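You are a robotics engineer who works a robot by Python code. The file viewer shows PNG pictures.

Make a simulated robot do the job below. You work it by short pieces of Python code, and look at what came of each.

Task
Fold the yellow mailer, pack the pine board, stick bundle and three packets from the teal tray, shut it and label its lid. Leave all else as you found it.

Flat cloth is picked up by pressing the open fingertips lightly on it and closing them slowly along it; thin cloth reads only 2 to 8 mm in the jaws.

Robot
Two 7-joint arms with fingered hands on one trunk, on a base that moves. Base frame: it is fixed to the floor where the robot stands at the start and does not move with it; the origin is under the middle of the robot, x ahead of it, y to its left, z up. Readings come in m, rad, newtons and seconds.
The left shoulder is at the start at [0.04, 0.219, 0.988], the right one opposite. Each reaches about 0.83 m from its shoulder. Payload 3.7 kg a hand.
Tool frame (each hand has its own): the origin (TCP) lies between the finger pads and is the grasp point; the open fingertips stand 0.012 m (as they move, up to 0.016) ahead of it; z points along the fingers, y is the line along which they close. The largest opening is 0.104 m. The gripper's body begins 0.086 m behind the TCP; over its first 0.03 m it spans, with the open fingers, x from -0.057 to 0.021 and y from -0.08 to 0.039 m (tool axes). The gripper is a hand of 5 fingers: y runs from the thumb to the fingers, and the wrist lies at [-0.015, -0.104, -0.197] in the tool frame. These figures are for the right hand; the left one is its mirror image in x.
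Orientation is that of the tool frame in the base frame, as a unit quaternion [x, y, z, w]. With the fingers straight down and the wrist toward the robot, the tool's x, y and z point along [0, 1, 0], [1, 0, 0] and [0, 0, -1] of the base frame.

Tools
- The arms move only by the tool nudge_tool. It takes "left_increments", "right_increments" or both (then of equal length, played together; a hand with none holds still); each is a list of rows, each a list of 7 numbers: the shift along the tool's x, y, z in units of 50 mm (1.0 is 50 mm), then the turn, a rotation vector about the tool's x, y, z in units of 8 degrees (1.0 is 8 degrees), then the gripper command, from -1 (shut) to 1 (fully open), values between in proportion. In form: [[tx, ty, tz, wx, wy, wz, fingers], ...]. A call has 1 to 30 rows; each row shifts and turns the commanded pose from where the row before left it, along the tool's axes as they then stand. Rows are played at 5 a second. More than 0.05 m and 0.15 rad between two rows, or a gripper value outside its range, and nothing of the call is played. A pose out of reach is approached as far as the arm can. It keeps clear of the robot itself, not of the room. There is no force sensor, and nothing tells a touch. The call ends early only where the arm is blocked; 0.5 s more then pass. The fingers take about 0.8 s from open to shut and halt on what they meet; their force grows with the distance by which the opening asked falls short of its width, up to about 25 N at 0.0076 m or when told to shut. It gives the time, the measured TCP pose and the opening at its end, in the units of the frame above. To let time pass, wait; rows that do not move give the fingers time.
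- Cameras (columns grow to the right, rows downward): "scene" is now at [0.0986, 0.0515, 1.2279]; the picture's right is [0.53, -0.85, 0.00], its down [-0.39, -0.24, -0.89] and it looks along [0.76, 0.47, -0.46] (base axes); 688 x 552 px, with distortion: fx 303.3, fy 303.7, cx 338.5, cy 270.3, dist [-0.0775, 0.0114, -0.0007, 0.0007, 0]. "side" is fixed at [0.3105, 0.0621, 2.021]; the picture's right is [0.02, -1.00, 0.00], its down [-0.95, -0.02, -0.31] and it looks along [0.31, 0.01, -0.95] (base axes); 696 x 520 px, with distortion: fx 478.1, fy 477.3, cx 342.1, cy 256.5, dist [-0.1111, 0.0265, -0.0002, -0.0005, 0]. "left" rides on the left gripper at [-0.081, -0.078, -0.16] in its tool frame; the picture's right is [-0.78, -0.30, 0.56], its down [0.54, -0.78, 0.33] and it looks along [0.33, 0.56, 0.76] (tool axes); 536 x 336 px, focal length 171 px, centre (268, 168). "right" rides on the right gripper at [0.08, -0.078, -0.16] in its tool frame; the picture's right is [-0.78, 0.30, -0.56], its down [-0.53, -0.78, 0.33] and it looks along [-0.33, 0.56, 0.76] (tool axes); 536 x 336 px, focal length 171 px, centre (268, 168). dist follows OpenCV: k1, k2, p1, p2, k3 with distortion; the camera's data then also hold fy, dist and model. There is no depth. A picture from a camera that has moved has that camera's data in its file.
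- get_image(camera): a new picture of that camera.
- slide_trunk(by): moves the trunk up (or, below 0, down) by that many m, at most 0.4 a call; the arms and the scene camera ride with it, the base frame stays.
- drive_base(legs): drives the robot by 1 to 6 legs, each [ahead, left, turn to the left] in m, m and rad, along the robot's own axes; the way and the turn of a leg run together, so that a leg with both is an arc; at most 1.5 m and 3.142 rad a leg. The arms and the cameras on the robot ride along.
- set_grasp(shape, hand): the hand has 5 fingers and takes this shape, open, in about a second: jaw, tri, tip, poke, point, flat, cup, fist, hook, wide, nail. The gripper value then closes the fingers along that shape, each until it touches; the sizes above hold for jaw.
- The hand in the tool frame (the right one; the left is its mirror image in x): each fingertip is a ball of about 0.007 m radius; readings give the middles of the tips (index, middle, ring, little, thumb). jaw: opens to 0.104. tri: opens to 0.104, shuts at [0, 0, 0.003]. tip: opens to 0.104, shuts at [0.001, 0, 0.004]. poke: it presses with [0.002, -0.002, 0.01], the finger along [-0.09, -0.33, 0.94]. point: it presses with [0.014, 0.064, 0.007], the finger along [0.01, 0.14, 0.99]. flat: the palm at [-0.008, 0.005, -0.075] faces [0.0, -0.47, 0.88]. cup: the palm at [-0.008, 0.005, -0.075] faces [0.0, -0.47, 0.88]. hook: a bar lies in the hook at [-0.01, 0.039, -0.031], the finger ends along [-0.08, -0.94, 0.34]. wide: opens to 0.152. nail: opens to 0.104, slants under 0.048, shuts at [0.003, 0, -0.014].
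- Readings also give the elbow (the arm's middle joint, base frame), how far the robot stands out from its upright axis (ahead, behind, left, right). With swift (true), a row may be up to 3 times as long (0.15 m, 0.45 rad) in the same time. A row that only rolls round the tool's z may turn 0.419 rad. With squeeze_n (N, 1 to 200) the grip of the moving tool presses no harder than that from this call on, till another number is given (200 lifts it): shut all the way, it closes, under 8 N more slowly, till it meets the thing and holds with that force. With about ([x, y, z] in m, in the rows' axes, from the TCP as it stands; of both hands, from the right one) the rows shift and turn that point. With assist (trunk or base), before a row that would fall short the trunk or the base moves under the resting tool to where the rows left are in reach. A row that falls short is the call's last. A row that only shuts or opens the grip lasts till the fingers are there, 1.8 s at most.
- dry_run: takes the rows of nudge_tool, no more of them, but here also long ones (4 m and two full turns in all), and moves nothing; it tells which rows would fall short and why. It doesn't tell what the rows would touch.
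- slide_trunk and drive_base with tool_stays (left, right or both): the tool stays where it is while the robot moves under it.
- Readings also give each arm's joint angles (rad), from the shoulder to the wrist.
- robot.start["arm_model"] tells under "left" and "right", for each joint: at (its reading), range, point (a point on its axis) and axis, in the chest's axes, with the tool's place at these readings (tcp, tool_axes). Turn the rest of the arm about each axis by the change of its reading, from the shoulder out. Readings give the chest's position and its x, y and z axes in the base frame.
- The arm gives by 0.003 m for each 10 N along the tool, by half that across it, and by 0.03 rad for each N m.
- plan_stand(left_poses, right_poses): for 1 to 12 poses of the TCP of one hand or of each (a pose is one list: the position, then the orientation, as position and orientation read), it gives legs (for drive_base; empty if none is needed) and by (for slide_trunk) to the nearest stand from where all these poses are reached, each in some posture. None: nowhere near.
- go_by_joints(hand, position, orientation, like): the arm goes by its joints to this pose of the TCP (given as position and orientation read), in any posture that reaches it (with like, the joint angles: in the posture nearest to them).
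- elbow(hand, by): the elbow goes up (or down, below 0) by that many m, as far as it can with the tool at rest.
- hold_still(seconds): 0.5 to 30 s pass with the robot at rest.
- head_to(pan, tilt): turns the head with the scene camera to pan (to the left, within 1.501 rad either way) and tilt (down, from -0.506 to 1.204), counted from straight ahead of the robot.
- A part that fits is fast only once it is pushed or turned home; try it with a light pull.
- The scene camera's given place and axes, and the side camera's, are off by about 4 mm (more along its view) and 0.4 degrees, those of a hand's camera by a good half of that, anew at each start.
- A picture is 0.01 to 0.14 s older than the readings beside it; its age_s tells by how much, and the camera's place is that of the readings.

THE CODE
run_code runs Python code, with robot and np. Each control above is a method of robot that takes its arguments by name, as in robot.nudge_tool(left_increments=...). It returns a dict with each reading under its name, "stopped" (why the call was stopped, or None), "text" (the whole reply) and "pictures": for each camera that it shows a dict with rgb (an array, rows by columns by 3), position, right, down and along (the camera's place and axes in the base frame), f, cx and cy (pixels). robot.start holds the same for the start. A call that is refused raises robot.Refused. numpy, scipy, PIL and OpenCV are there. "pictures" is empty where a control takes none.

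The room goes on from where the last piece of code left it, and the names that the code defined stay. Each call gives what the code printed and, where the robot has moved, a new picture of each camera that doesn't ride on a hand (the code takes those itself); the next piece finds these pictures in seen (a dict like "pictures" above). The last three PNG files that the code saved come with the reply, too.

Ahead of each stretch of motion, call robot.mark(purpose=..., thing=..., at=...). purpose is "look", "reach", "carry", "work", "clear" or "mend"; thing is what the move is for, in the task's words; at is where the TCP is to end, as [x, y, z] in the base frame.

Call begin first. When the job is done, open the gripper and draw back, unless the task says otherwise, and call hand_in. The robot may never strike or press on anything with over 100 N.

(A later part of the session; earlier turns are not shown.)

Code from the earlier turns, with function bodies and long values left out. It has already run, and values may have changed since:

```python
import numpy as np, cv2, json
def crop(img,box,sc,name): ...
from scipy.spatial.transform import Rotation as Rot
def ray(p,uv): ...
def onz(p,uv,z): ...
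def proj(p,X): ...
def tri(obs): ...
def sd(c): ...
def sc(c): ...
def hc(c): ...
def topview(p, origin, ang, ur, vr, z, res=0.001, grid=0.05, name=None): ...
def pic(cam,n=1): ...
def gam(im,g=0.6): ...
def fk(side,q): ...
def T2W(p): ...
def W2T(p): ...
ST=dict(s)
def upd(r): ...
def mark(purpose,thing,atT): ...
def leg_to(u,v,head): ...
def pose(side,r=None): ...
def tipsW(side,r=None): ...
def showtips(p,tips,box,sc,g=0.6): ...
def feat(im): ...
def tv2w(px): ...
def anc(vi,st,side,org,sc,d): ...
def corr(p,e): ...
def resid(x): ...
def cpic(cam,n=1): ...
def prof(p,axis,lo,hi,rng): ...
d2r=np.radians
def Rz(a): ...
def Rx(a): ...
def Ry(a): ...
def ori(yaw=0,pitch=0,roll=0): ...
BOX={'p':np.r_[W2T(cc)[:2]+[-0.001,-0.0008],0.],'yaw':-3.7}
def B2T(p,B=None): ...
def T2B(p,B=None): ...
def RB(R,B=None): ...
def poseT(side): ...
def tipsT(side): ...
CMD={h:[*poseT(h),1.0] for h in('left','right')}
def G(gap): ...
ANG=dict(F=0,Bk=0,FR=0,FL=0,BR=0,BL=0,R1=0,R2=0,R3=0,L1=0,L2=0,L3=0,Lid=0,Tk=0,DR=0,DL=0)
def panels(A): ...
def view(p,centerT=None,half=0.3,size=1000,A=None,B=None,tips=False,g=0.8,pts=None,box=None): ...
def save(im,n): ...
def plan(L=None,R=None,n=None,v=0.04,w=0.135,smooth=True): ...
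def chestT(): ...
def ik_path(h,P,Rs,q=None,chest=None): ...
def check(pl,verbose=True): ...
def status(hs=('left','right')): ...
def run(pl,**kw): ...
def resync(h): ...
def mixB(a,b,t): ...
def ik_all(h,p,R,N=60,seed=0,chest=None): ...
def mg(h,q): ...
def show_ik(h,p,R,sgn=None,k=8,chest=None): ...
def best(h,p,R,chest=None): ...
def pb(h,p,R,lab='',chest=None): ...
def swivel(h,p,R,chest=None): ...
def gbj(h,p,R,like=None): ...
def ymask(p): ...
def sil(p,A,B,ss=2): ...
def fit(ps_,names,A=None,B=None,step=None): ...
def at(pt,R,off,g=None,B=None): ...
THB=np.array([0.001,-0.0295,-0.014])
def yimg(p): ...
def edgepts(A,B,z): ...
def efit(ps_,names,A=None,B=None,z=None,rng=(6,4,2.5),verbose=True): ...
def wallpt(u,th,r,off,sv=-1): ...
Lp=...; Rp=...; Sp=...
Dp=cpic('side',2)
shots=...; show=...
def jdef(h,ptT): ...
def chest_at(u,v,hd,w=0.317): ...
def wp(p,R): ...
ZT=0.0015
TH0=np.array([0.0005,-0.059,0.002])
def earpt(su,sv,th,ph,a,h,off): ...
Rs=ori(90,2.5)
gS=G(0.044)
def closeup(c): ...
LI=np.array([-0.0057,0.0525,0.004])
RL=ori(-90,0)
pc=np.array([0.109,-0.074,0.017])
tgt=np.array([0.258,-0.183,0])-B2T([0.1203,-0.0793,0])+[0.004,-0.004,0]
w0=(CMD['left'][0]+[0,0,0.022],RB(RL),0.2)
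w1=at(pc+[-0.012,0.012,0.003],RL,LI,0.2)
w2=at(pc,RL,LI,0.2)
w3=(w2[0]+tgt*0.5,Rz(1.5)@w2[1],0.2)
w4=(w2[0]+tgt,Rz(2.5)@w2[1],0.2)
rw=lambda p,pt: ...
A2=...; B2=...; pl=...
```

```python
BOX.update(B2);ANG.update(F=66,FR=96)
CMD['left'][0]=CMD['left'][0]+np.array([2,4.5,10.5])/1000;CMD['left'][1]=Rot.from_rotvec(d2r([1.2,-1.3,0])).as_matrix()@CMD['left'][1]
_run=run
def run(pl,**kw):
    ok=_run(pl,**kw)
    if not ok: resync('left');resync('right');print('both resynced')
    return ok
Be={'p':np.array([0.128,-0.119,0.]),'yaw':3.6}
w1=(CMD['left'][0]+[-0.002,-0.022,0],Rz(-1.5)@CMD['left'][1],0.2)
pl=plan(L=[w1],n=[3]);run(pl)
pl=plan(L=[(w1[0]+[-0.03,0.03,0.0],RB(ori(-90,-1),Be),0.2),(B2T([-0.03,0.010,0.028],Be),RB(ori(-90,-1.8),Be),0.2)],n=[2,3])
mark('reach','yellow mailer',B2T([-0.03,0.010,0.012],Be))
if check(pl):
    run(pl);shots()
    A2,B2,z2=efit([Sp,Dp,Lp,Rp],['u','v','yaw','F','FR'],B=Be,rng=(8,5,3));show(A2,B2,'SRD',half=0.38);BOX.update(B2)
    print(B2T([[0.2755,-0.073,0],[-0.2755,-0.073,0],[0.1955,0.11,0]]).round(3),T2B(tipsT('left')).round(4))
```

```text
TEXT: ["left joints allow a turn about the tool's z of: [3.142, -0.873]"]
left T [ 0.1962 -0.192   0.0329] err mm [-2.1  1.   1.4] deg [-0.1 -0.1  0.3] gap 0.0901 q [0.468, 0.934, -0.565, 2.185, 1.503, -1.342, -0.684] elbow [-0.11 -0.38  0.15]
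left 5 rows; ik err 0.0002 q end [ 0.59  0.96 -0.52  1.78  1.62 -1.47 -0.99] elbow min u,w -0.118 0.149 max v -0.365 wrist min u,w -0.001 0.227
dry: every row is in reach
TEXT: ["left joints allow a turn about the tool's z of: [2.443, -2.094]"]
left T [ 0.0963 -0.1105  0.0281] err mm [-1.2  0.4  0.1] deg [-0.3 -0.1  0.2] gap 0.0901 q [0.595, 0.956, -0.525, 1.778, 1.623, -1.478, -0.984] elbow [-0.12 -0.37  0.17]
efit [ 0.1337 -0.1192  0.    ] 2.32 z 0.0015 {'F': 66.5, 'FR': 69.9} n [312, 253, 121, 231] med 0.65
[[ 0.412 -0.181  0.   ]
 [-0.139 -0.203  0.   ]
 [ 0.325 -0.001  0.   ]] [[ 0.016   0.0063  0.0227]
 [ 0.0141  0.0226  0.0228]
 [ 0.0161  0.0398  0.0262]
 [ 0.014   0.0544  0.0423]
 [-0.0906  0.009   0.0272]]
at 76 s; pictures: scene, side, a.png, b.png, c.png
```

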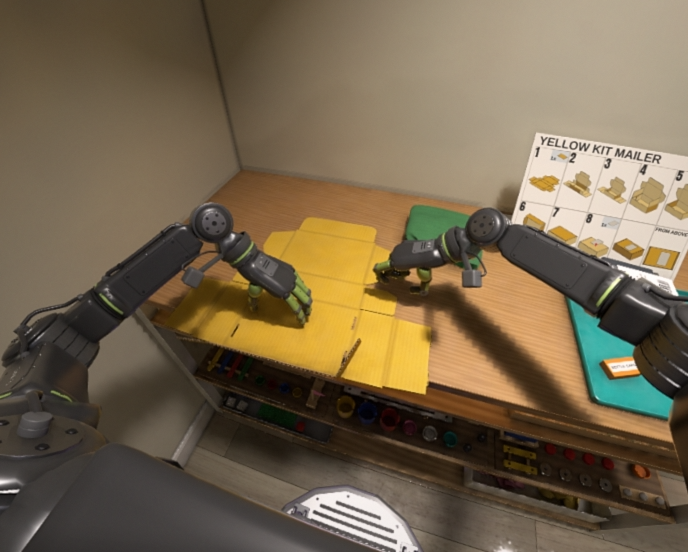

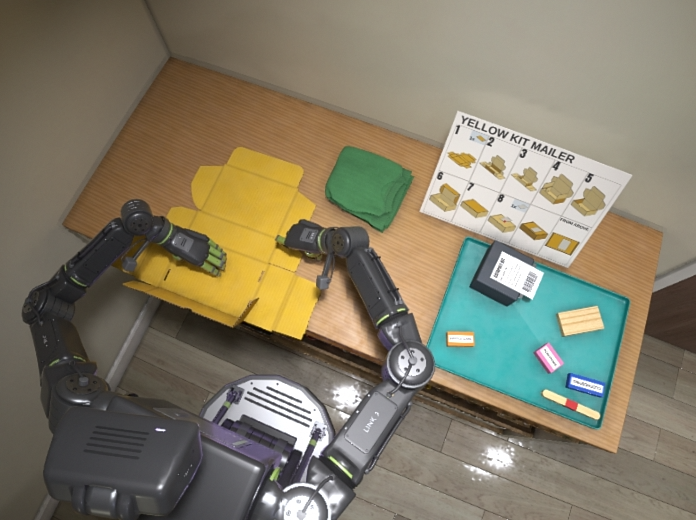

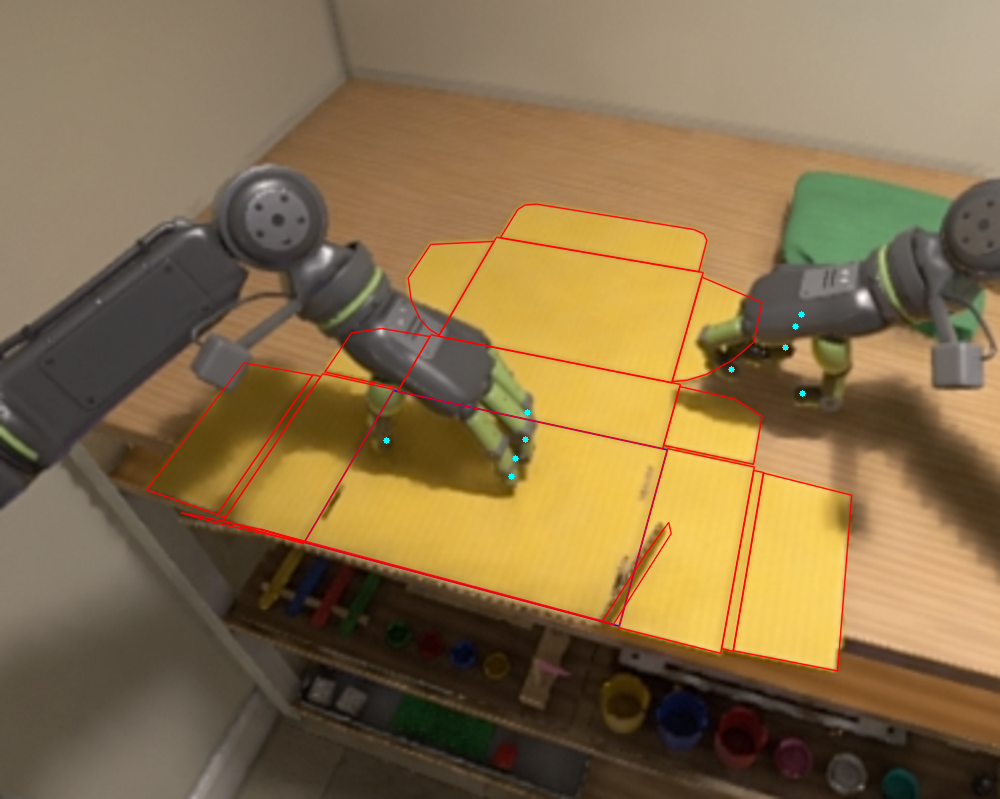

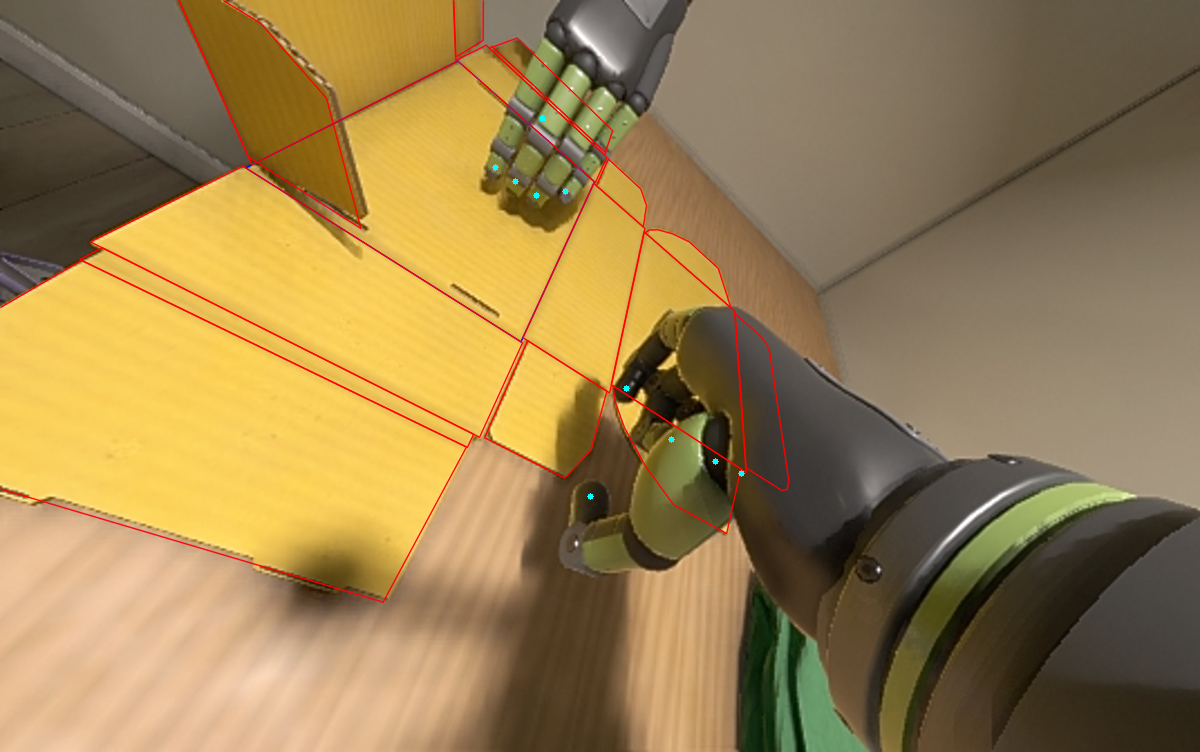

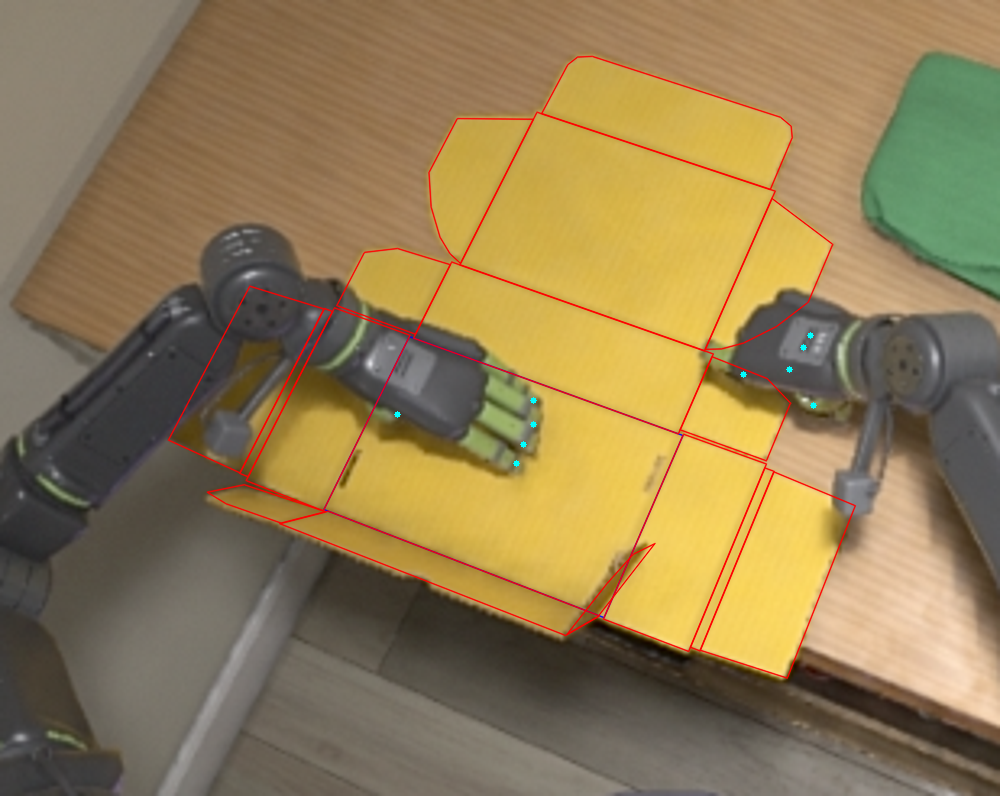

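```python
ANG.update(F=66,FR=71)
HL=(B2T([-0.03,0.010,0.003]),RB(ori(-90,-1.8)),0.2);vE=0.108
pl=plan(L=[(HL[0]+[0,0,0.012],HL[1],0.2),HL,HL,HL],R=[at([0.210,vE,0.016],Rs,THB,gS),at([0.209,vE,0.004],Rs,THB,gS),at([0.201,vE,0.004],Rs,THB,gS),at([0.1945,vE,0.004],Rs,THB,gS)],n=[2,2,2,2])
mark('reach','back right ear of the yellow mailer',pl['right']['P'][-1])
if check(pl):
    run(pl);shots(3);print(T2B(tipsT('right')).round(4),T2B(tipsT('left')).round(4));closeup([0.17,0.1,0.03])
    A2,B2,z2=efit([Sp,Dp,Lp,Rp],['u','v','yaw'])
```

```text
left 8 rows; ik err 0.0002 q end [ 0.56  0.93 -0.55  1.75  1.59 -1.44 -1.04] elbow min u,w -0.118 0.159 max v -0.363 wrist min u,w -0.001 0.204
right 8 rows; ik err 0.0002 q end [ 1.36  0.21 -1.66  1.09  2.01 -0.88 -0.96] elbow min u,w 0.62 0.248 max v -0.175 wrist min u,w 0.406 0.184
dry: every row is in reach
TEXT: ["left joints allow a turn about the tool's z of: [2.443, -2.269]", "right joints allow a turn about the tool's z of: [0.349, -0.698]"]
left T [ 0.1036 -0.1093  0.0141] err mm [ 0.3  1.2 11.1] deg [ 0.6 -2.   0.4] gap 0.0889 q [0.567, 0.937, -0.525, 1.749, 1.628, -1.445, -1.042] elbow [-0.11 -0.37  0.16]
right T [ 0.2973 -0.003  -0.006 ] err mm [3.7 0.6 2.7] deg [ 0.8  0.1 -0.4] gap 0.0437 q [1.374, 0.225, -1.672, 1.112, 2.014, -0.864, -0.956] elbow [ 0.62 -0.18  0.25]
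[[0.1406 0.1078 0.01  ]
 [0.1742 0.1176 0.0409]
 [0.1776 0.1342 0.0501]
 [0.1795 0.1439 0.0557]
 [0.1991 0.1069 0.0067]] [[ 0.0235  0.0062  0.0104]
 [ 0.0207  0.0224  0.0099]
 [ 0.024   0.0397  0.0144]
 [ 0.0217  0.0542  0.0306]
 [-0.0831  0.011   0.0109]]
efit [ 0.1338 -0.1187  0.    ] 2.23 z 0.0015 {} n [325, 266, 94, 179] med 0.6
at 78 s; pictures: scene, side, a.png, b.png
```

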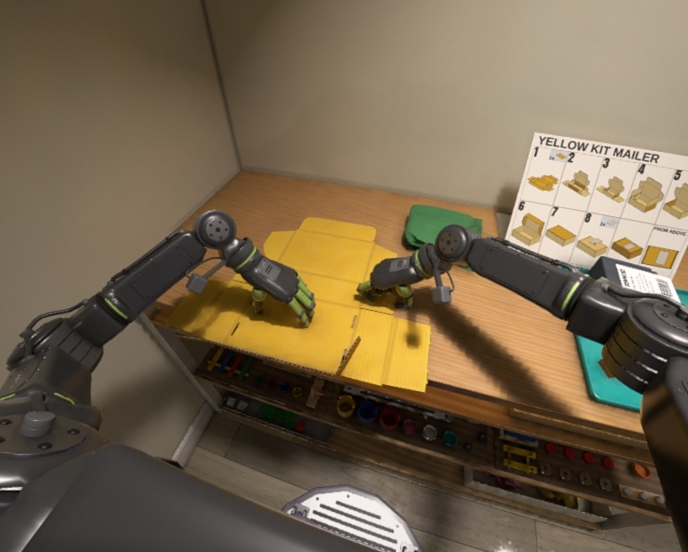

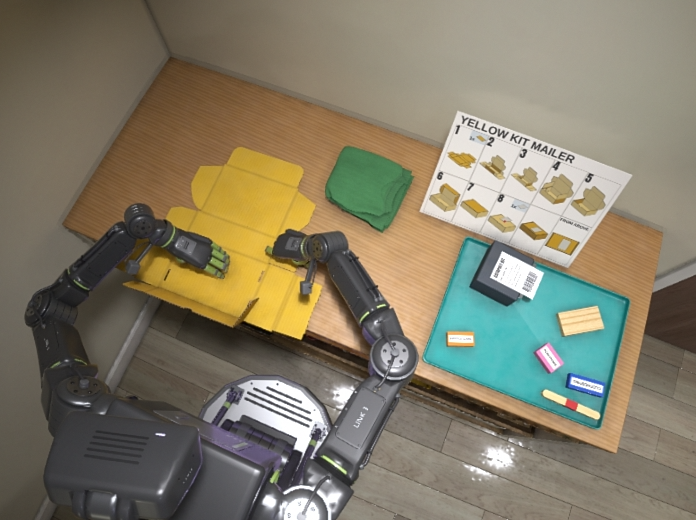

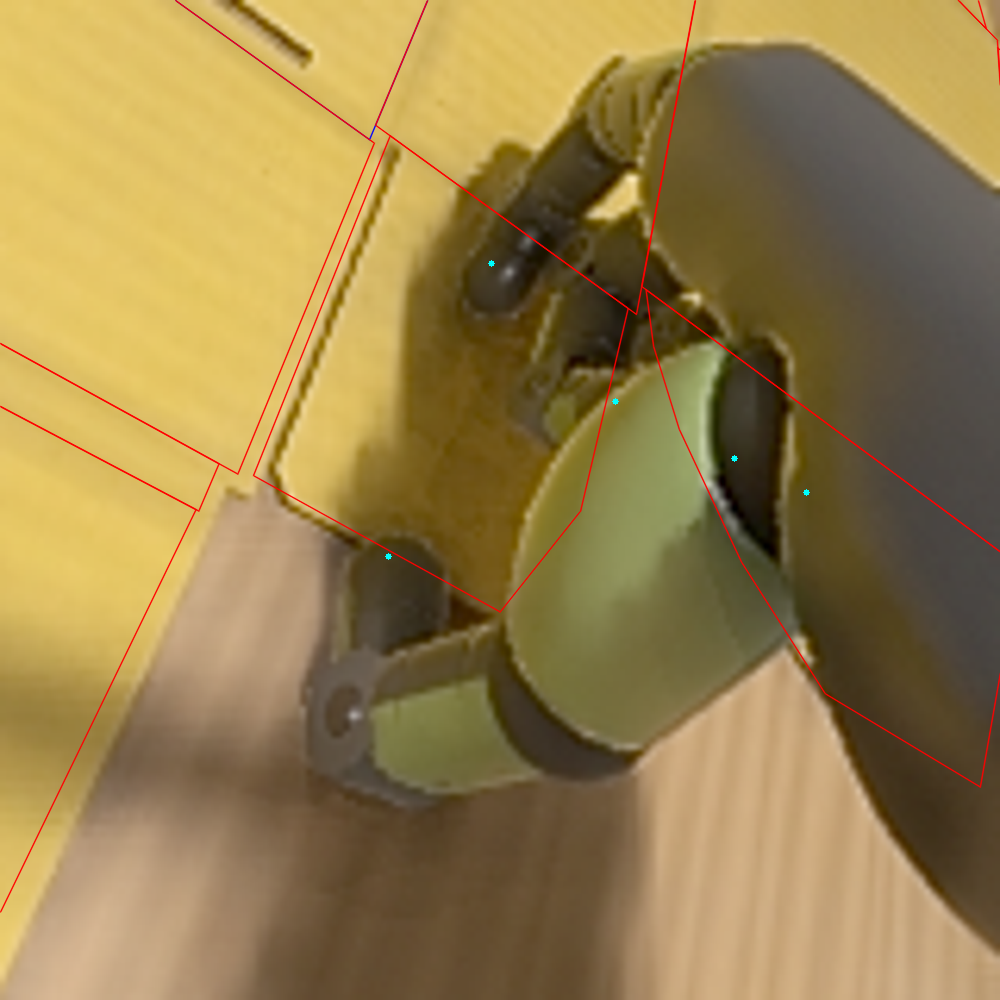

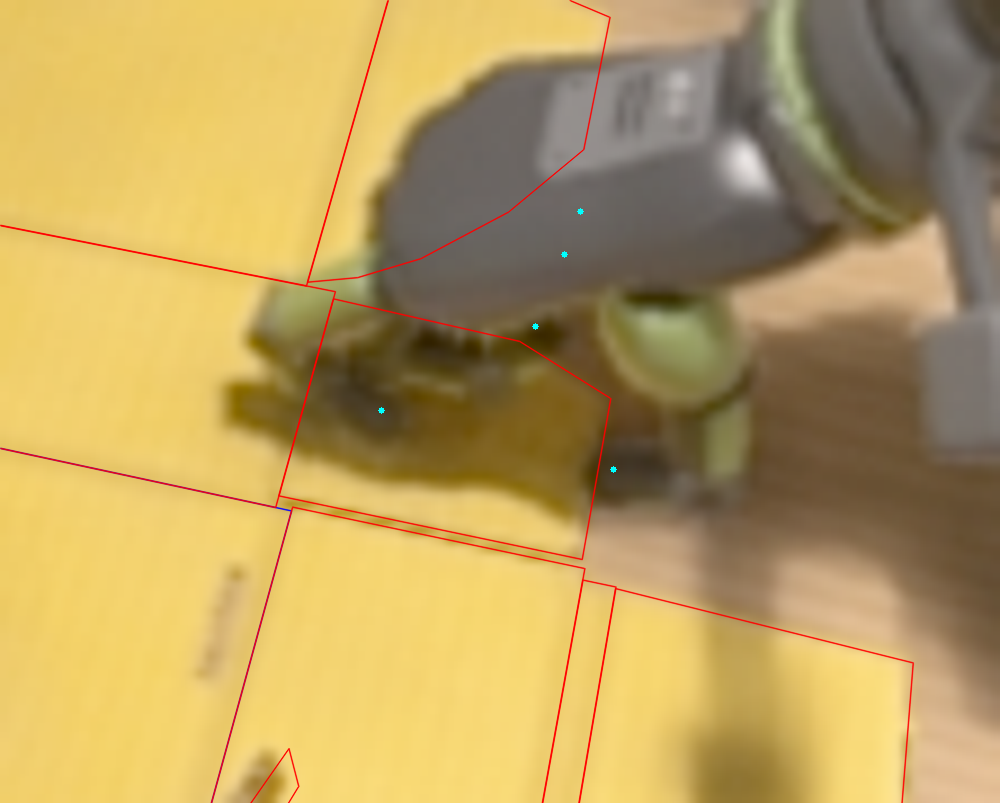

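```python
def scoop(ph,pt,comp,su=1,v=0.108,u0=0.1203,Lg=0.0752):
    f=d2r(ph);e=d2r(58.5-pt);r=Lg-comp
    return np.array([su*(u0+r*np.cos(f)+0.0086*np.cos(e)),v,ZT-0.001+r*np.sin(f)+0.0086*np.sin(e)])
pl=plan(R=[at(scoop(ph,pt,c),ori(90,pt),THB,gS) for ph,pt,c in((5,6,0.006),(14,14,0.006),(26,23,0.006))],n=[2,2,2])
mark('work','back right ear of the yellow mailer',B2T([0.035,0.108,0.012]))
run(pl);shots(2);print(T2B(tipsT('right')).round(4));ANG['BR']=26;closeup([0.17,0.1,0.03])
```

```text
TEXT: ["right joints allow a turn about the tool's z of: [0.524, -0.873]"]
right T [ 0.2913 -0.0055  0.0351] err mm [ 5.2 -1.5  0.6] deg [ 0.5 -0.1 -0.2] gap 0.0439 q [1.213, 0.349, -1.424, 1.164, 2.215, -0.846, -1.236] elbow [ 0.66 -0.2   0.22]
[[0.1403 0.1055 0.0594]
 [0.184  0.1156 0.077 ]
 [0.1902 0.1323 0.0844]
 [0.1938 0.142  0.0889]
 [0.1943 0.106  0.0394]]
at 80 s; pictures: scene, side, a.png, b.png
```

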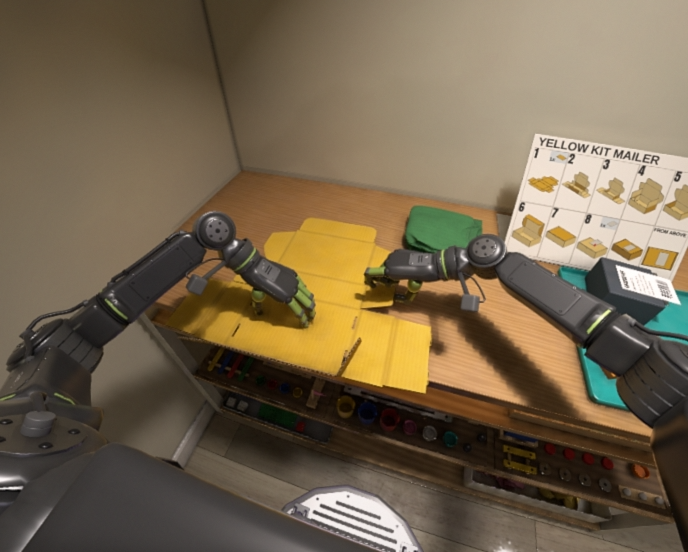

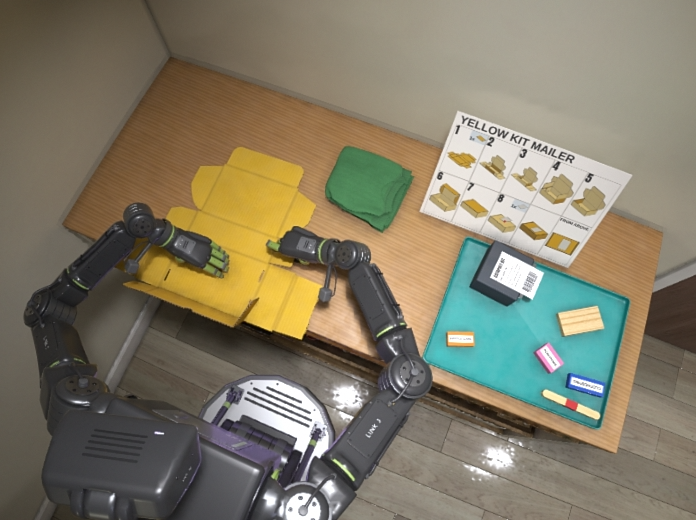

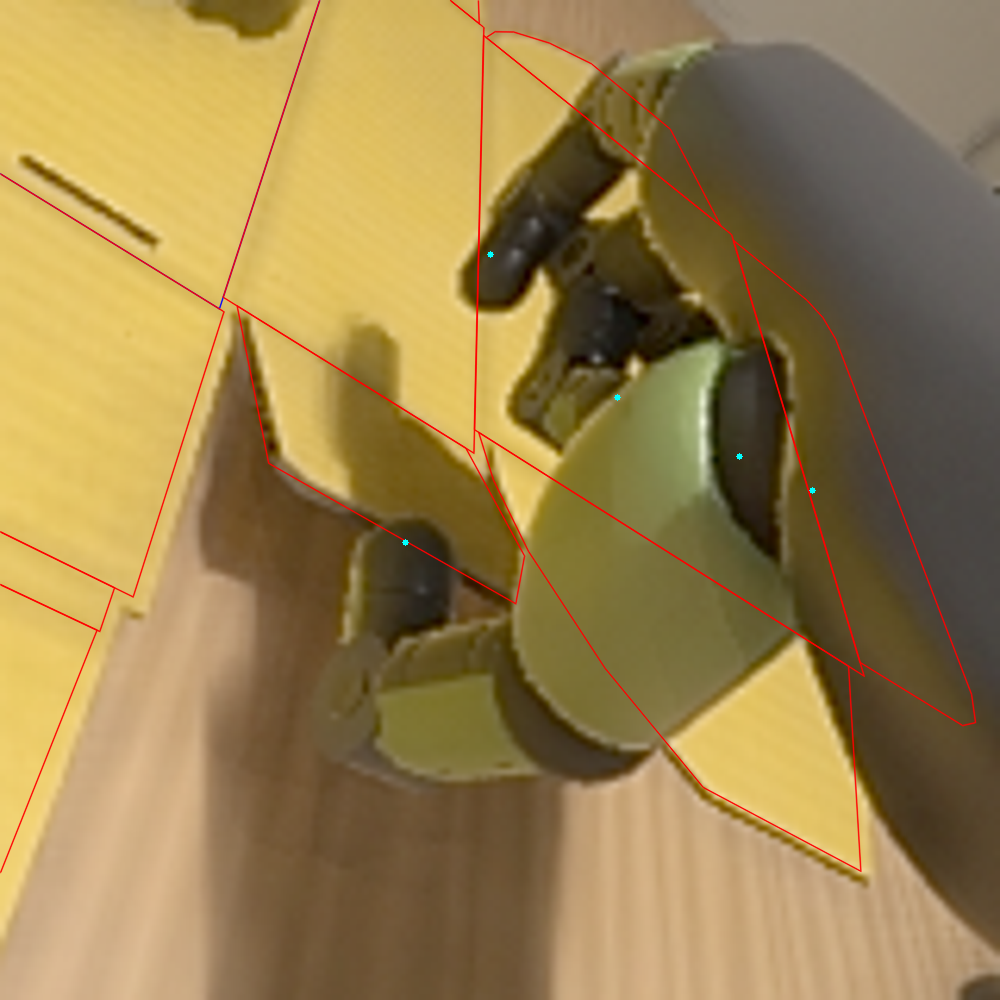

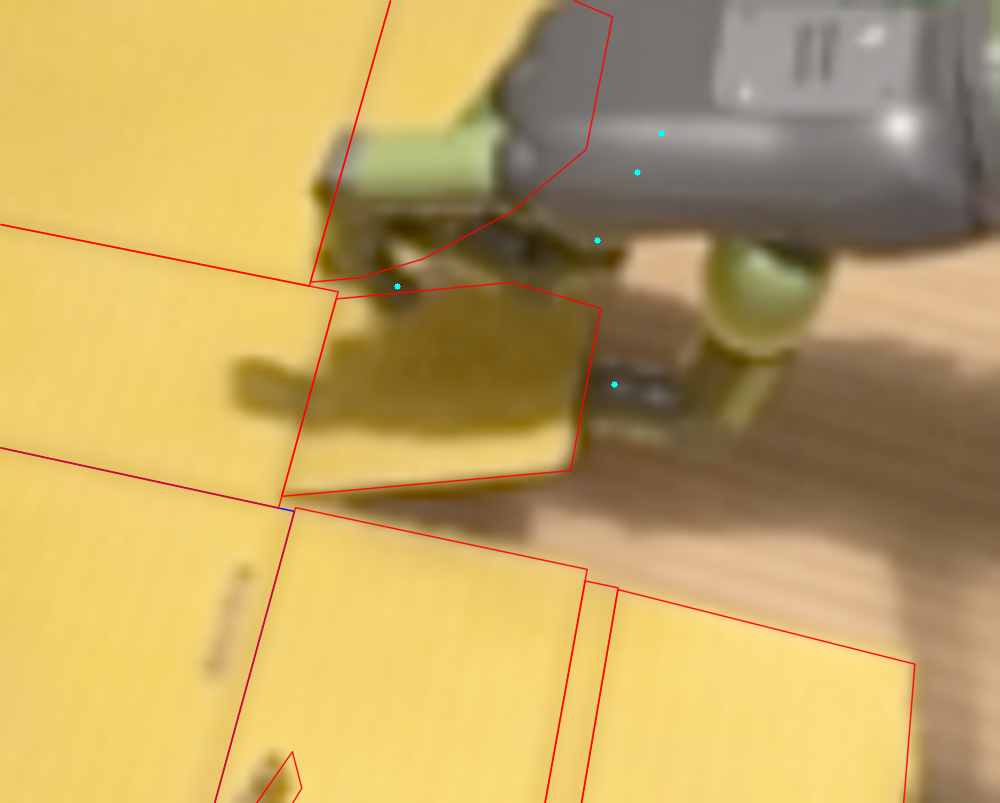

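```python
def flatpt(ph,a,off,su=1,v=0.108):
    f=d2r(ph);return np.array([su*(0.1203+a*np.cos(f)+off*np.sin(f)),v,ZT+a*np.sin(f)-off*np.cos(f)])
W=[at(scoop(ph,pt,c),ori(90,pt),THB,gS) for ph,pt,c in((40,32,0.006),(56,37,0.006),(72,39,0.007))]+[at(flatpt(95,0.063,0.009),ori(90,38),THB,gS)]
pl=plan(R=W,n=[2,2,2,2])
if check(pl):
    run(pl);shots(2);print(T2B(tipsT('right')).round(4));ANG['BR']=95;closeup([0.12,0.1,0.05])
```

```text
right 8 rows; ik err 0.0002 q end [ 1.12  0.21 -1.27  1.07  2.35 -0.83 -1.39] elbow min u,w 0.622 0.184 max v -0.196 wrist min u,w 0.424 0.162
dry: every row is in reach
TEXT: ["right joints allow a turn about the tool's z of: [1.222, -0.698]"]
right T [ 0.2226 -0.0056  0.07  ] err mm [ 1.5  1.  -2.2] deg [ 0.4  0.1 -0.2] gap 0.0441 q [1.112, 0.222, -1.26, 1.082, 2.34, -0.82, -1.391] elbow [ 0.62 -0.2   0.19]
[[0.0788 0.1082 0.0991]
 [0.1255 0.1183 0.1047]
 [0.1334 0.135  0.1102]
 [0.1381 0.1448 0.1136]
 [0.1265 0.109  0.0635]]
at 83 s; pictures: scene, side, a.png, b.png
```

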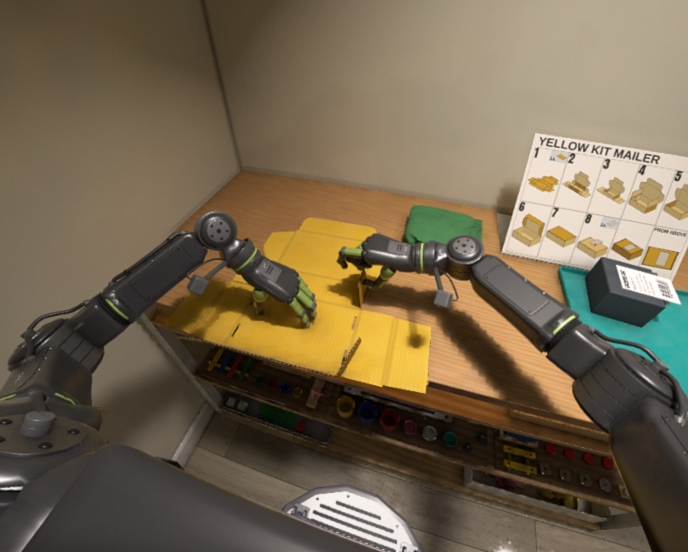

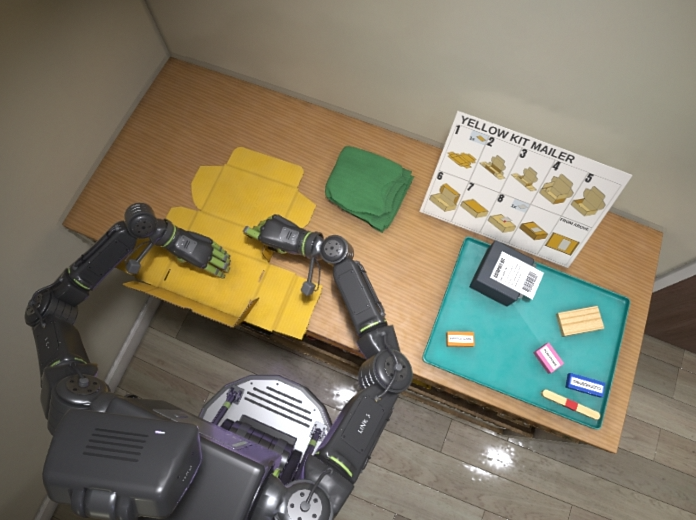

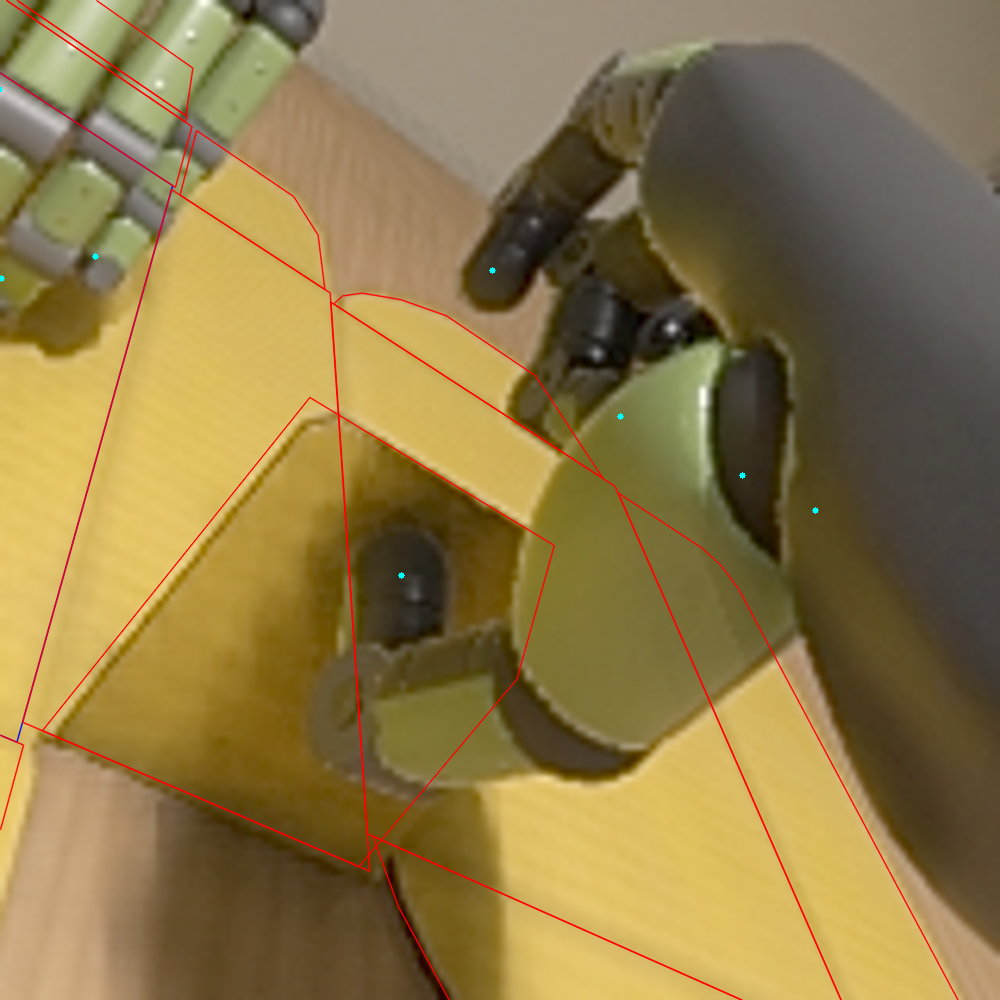

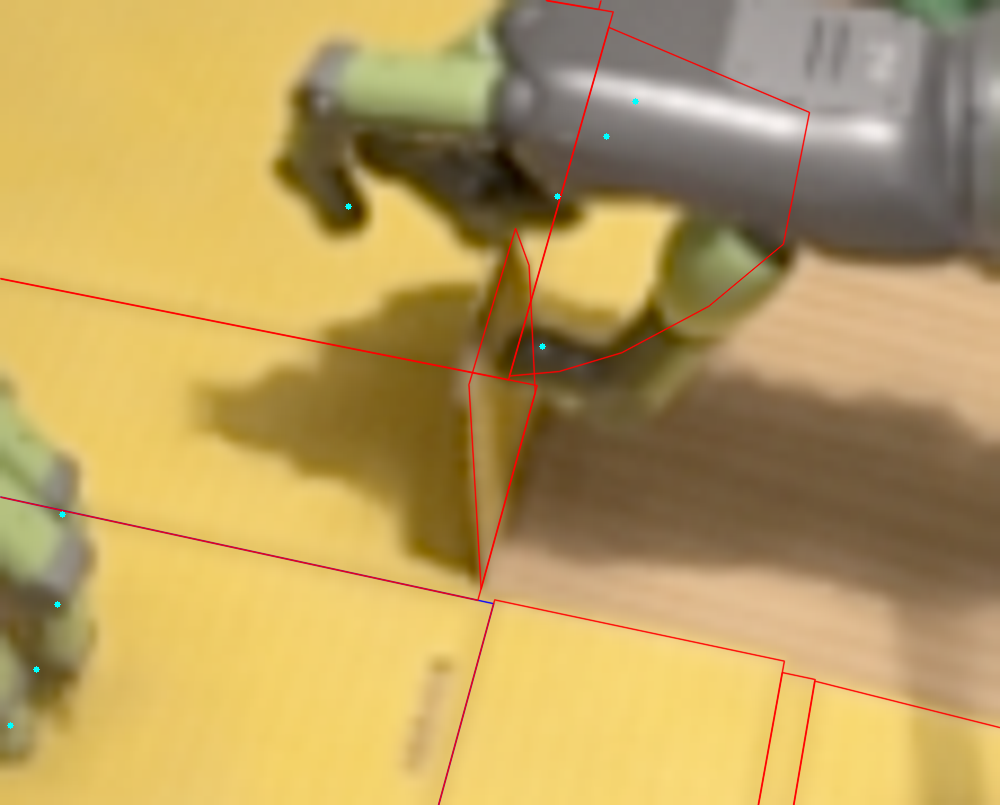

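```python
pl=plan(R=[at(flatpt(ph,a,0.0095),ori(90,pt),THB,gS) for ph,a,pt in((122,0.061,33),(150,0.060,24),(173,0.059,14))],n=[2,2,2])
if check(pl):
    run(pl);shots(2);print(T2B(tipsT('right')).round(4));ANG['BR']=171;closeup([0.08,0.1,0.03])
    pl=plan(R=[at(flatpt(ph,a,0.0095),ori(90,pt),THB,gS) for ph,a,pt in((140,0.062,22),(105,0.066,28))]+[at([0.15,0.10,0.095],ori(90,25),THB,gS),at([0.165,0.04,0.125],ori(90,12),THB,gS)],n=[2,2,2,2])
    mark('clear','back right ear of the yellow mailer',pl['right']['P'][-1])
    run(pl);shots(2)
    A2,B2,z2=efit([Sp,Dp,Lp,Rp],['u','v','yaw','BR','FR'],A=dict(ANG,BR=93),rng=(8,5,3));save(view(Sp,half=0.3,A=A2,B=B2),'c.png')
```

```text
right 6 rows; ik err 0.0002 q end [ 1.3  -0.11 -1.58  0.76  2.14 -0.81 -1.1 ] elbow min u,w 0.52 0.186 max v -0.183 wrist min u,w 0.309 0.163
dry: every row is in reach
TEXT: ["right joints allow a turn about the tool's z of: [0.349, -0.349]"]
right T [ 0.1616 -0.0082  0.0112] err mm [ 1.4  0.8 -0.5] deg [ 0.2 -0.1 -0.1] gap 0.044 q [1.304, -0.086, -1.585, 0.796, 2.143, -0.801, -1.091] elbow [ 0.52 -0.18  0.24]
[[0.0071 0.1081 0.0318]
 [0.0474 0.1184 0.0559]
 [0.0524 0.1351 0.0641]
 [0.0553 0.1449 0.0691]
 [0.0652 0.1089 0.0188]]
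TEXT: ["right joints allow a turn about the tool's z of: [0.349, -2.443]"]
right T [ 0.2674 -0.0755  0.1145] err mm [ 2.2 -2.7 -2.9] deg [ 0.5  0.1 -0.2] gap 0.044 q [1.581, 0.386, -1.682, 1.576, 2.059, -0.707, -0.663] elbow [ 0.67 -0.18  0.32]
efit [ 0.1349 -0.1183  0.    ] 2.43 z 0.0015 {'BR': 95.5, 'FR': 69.7} n [346, 304, 127, 343] med 0.84
at 87 s; pictures: scene, side, a.png, b.png, c.png
```

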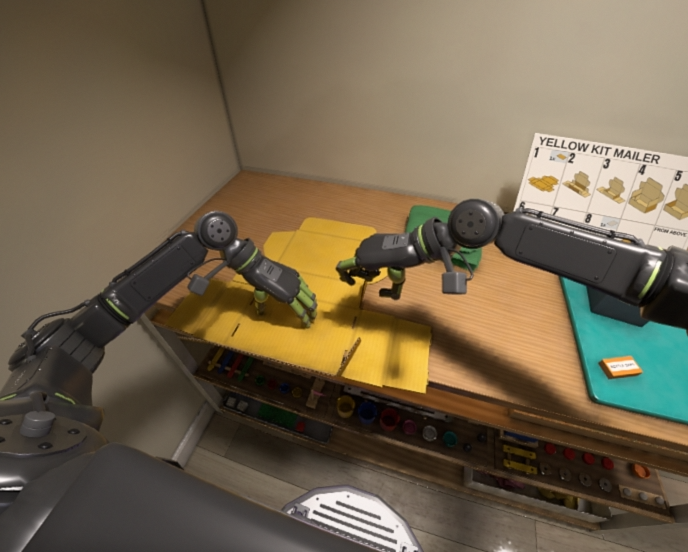

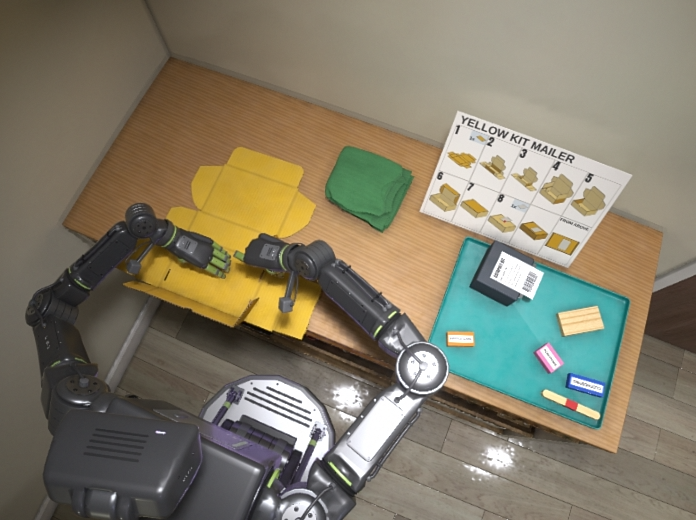

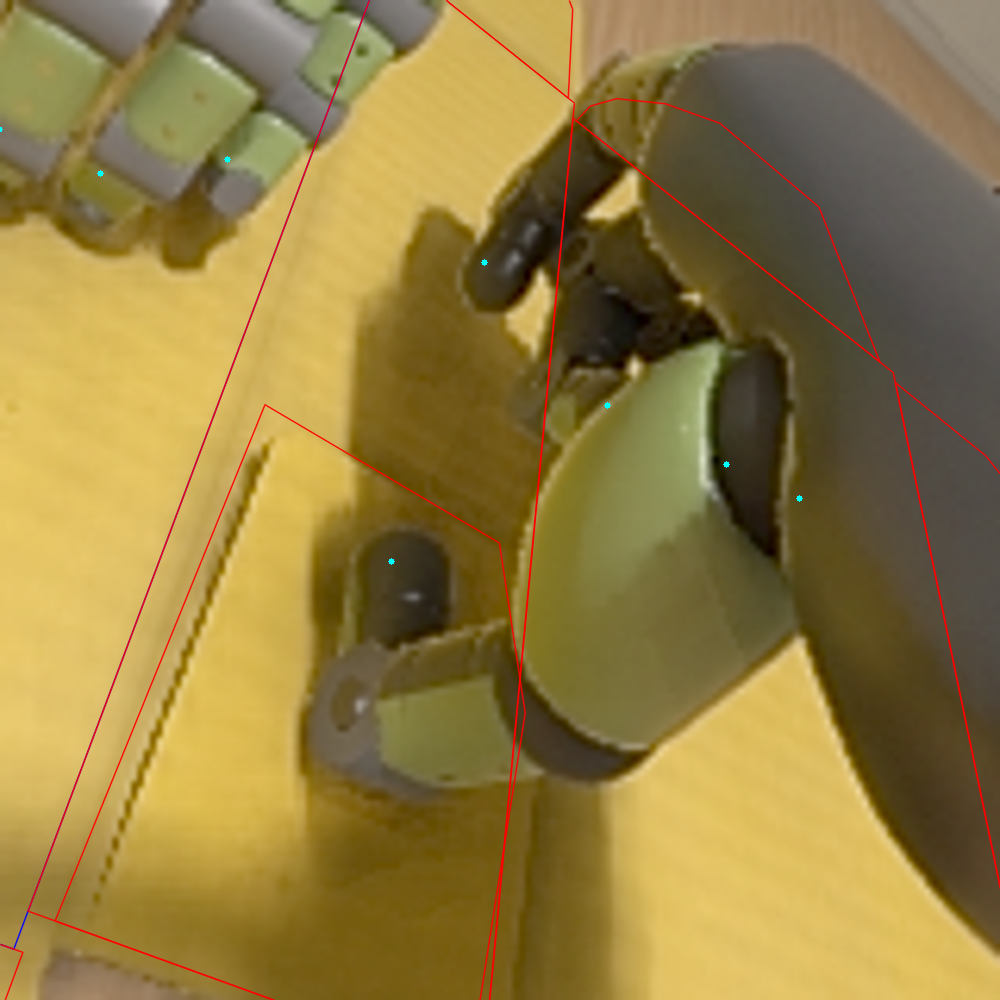

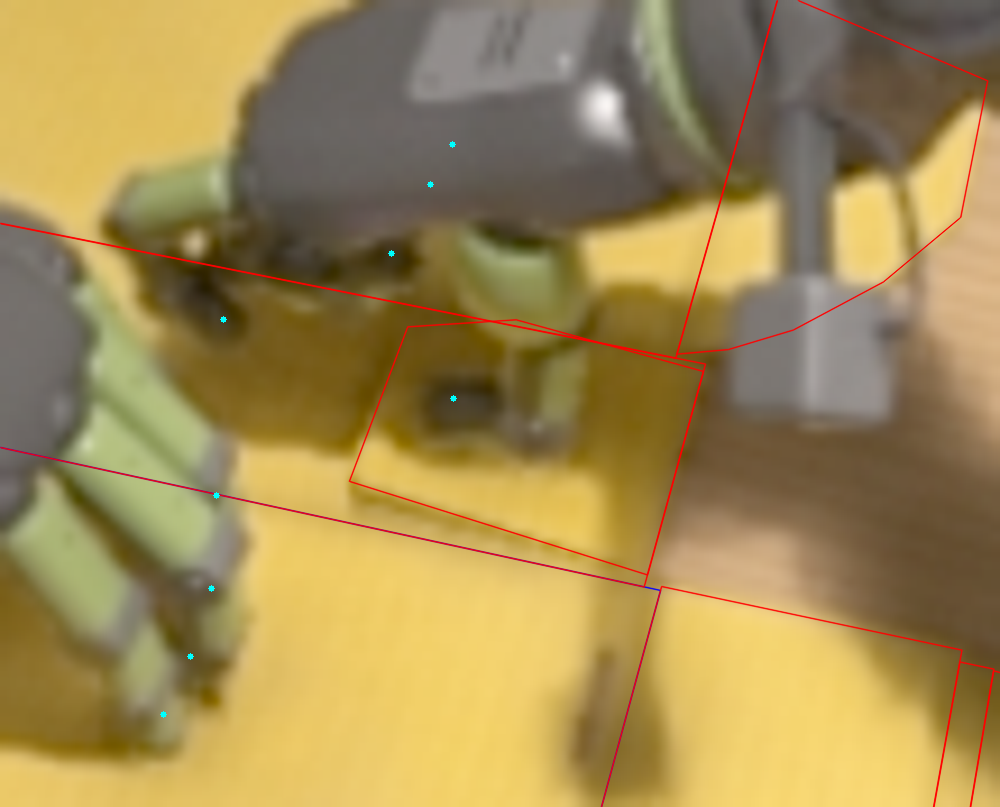

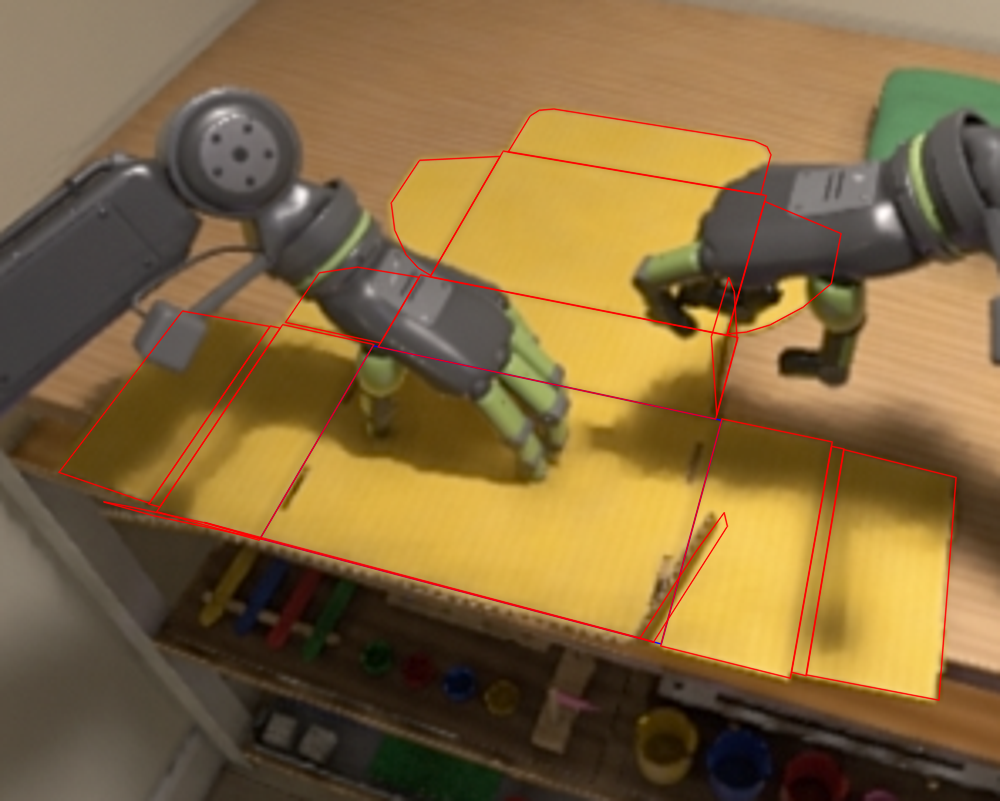

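```python
BOX.update(B2);ANG.update(BR=95,FR=73)
HR=(B2T([0.048,0.012,0.003]),RB(ori(90,-1.8)),G(0.09))
mark('reach','yellow mailer',HR[0])
r=upd(robot.set_grasp(shape='jaw',hand='right'));CMD['right'][2]=1.0
TH0L=TH0*[-1,1,1];THBL=THB*[-1,1,1]
pl=plan(L=[(CMD['left'][0]+[-0.005,0,0.04],RB(ori(-88,3)),0.2),(B2T([-0.10,-0.04,0.125]),RB(ori(-75,18)),0.2),at([-0.165,-0.125,0.11],ori(-63,32),TH0L,0.2),at([-0.17,-0.13,0.10],ori(-62,34),TH0L,0.2)],
        R=[(B2T([0.11,0.03,0.11]),RB(ori(90,6)),0.9),(B2T([0.055,0.014,0.085]),HR[1],G(0.09)),(HR[0]+[0,0,0.02],HR[1],HR[2]),HR],n=[2,3,3,2])
if check(pl):
    run(pl);print(T2B(tipsT('right')).round(4))
    mark('reach','front left ear of the yellow mailer',at(earpt(-1,-1,66,-3,0.058,0.046,0.018),ori(-60,38),TH0L,1)[0])
    r=upd(robot.set_grasp(shape='nail',hand='left'));CMD['left'][2]=1.0;print(ST['left_fingertips'])
    shots();A2,B2,z2=efit([Sp,Dp,Lp,Rp],['u','v','yaw','F','FL']);show(A2,B2,'SLR')
```

```text
left 10 rows; ik err 0.0002 q end [-0.57  0.82  0.88  2.04  2.17 -1.37 -1.08] elbow min u,w -0.173 0.139 max v -0.366 wrist min u,w -0.166 0.204
right 10 rows; ik err 0.0002 q end [ 1.54 -0.04 -1.92  1.31  1.89 -0.65 -0.44] elbow min u,w 0.544 0.3 max v -0.167 wrist min u,w 0.28 0.203
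dry: every row is in reach
TEXT: ["left joints allow a turn about the tool's z of: [2.443, -1.222]", "right joints allow a turn about the tool's z of: [0.175, -0.873]"]
left T [ 0.0096 -0.2292  0.1353] err mm [-1.9  1.5  0.6] deg [ 0.  -0.1  0.2] gap 0.0895 q [-0.508, 0.796, 0.871, 2.035, 2.136, -1.408, -1.038] elbow [-0.1  -0.58  0.13]
right T [ 0.1798 -0.1053  0.0132] err mm [-2.5 -1.  10.2] deg [ 0.8  2.7 -0. ] gap 0.088 q [1.555, -0.007, -1.916, 1.344, 1.906, -0.602, -0.445] elbow [ 0.55 -0.17  0.3 ]
[[-0.0078  0.0052  0.0098]
 [-0.0047  0.0223  0.0095]
 [-0.0078  0.038   0.0147]
 [-0.0064  0.0541  0.0301]
 [ 0.0982  0.0113  0.0093]]
[[0.0002, 0.0588, 0.0016], [0.0088, -0.0024, -0.0455], [0.025, -0.0077, -0.0497], [0.0364, -0.0092, -0.0557], [-0.0005, -0.0589, 0.0018]]
efit [ 0.1338 -0.1189  0.    ] 2.34 z 0.0015 {'F': 65.9, 'FL': -7.2} n [314, 234, 284, 180] med 0.57
at 93 s; pictures: scene, side, a.png, b.png, c.png
```

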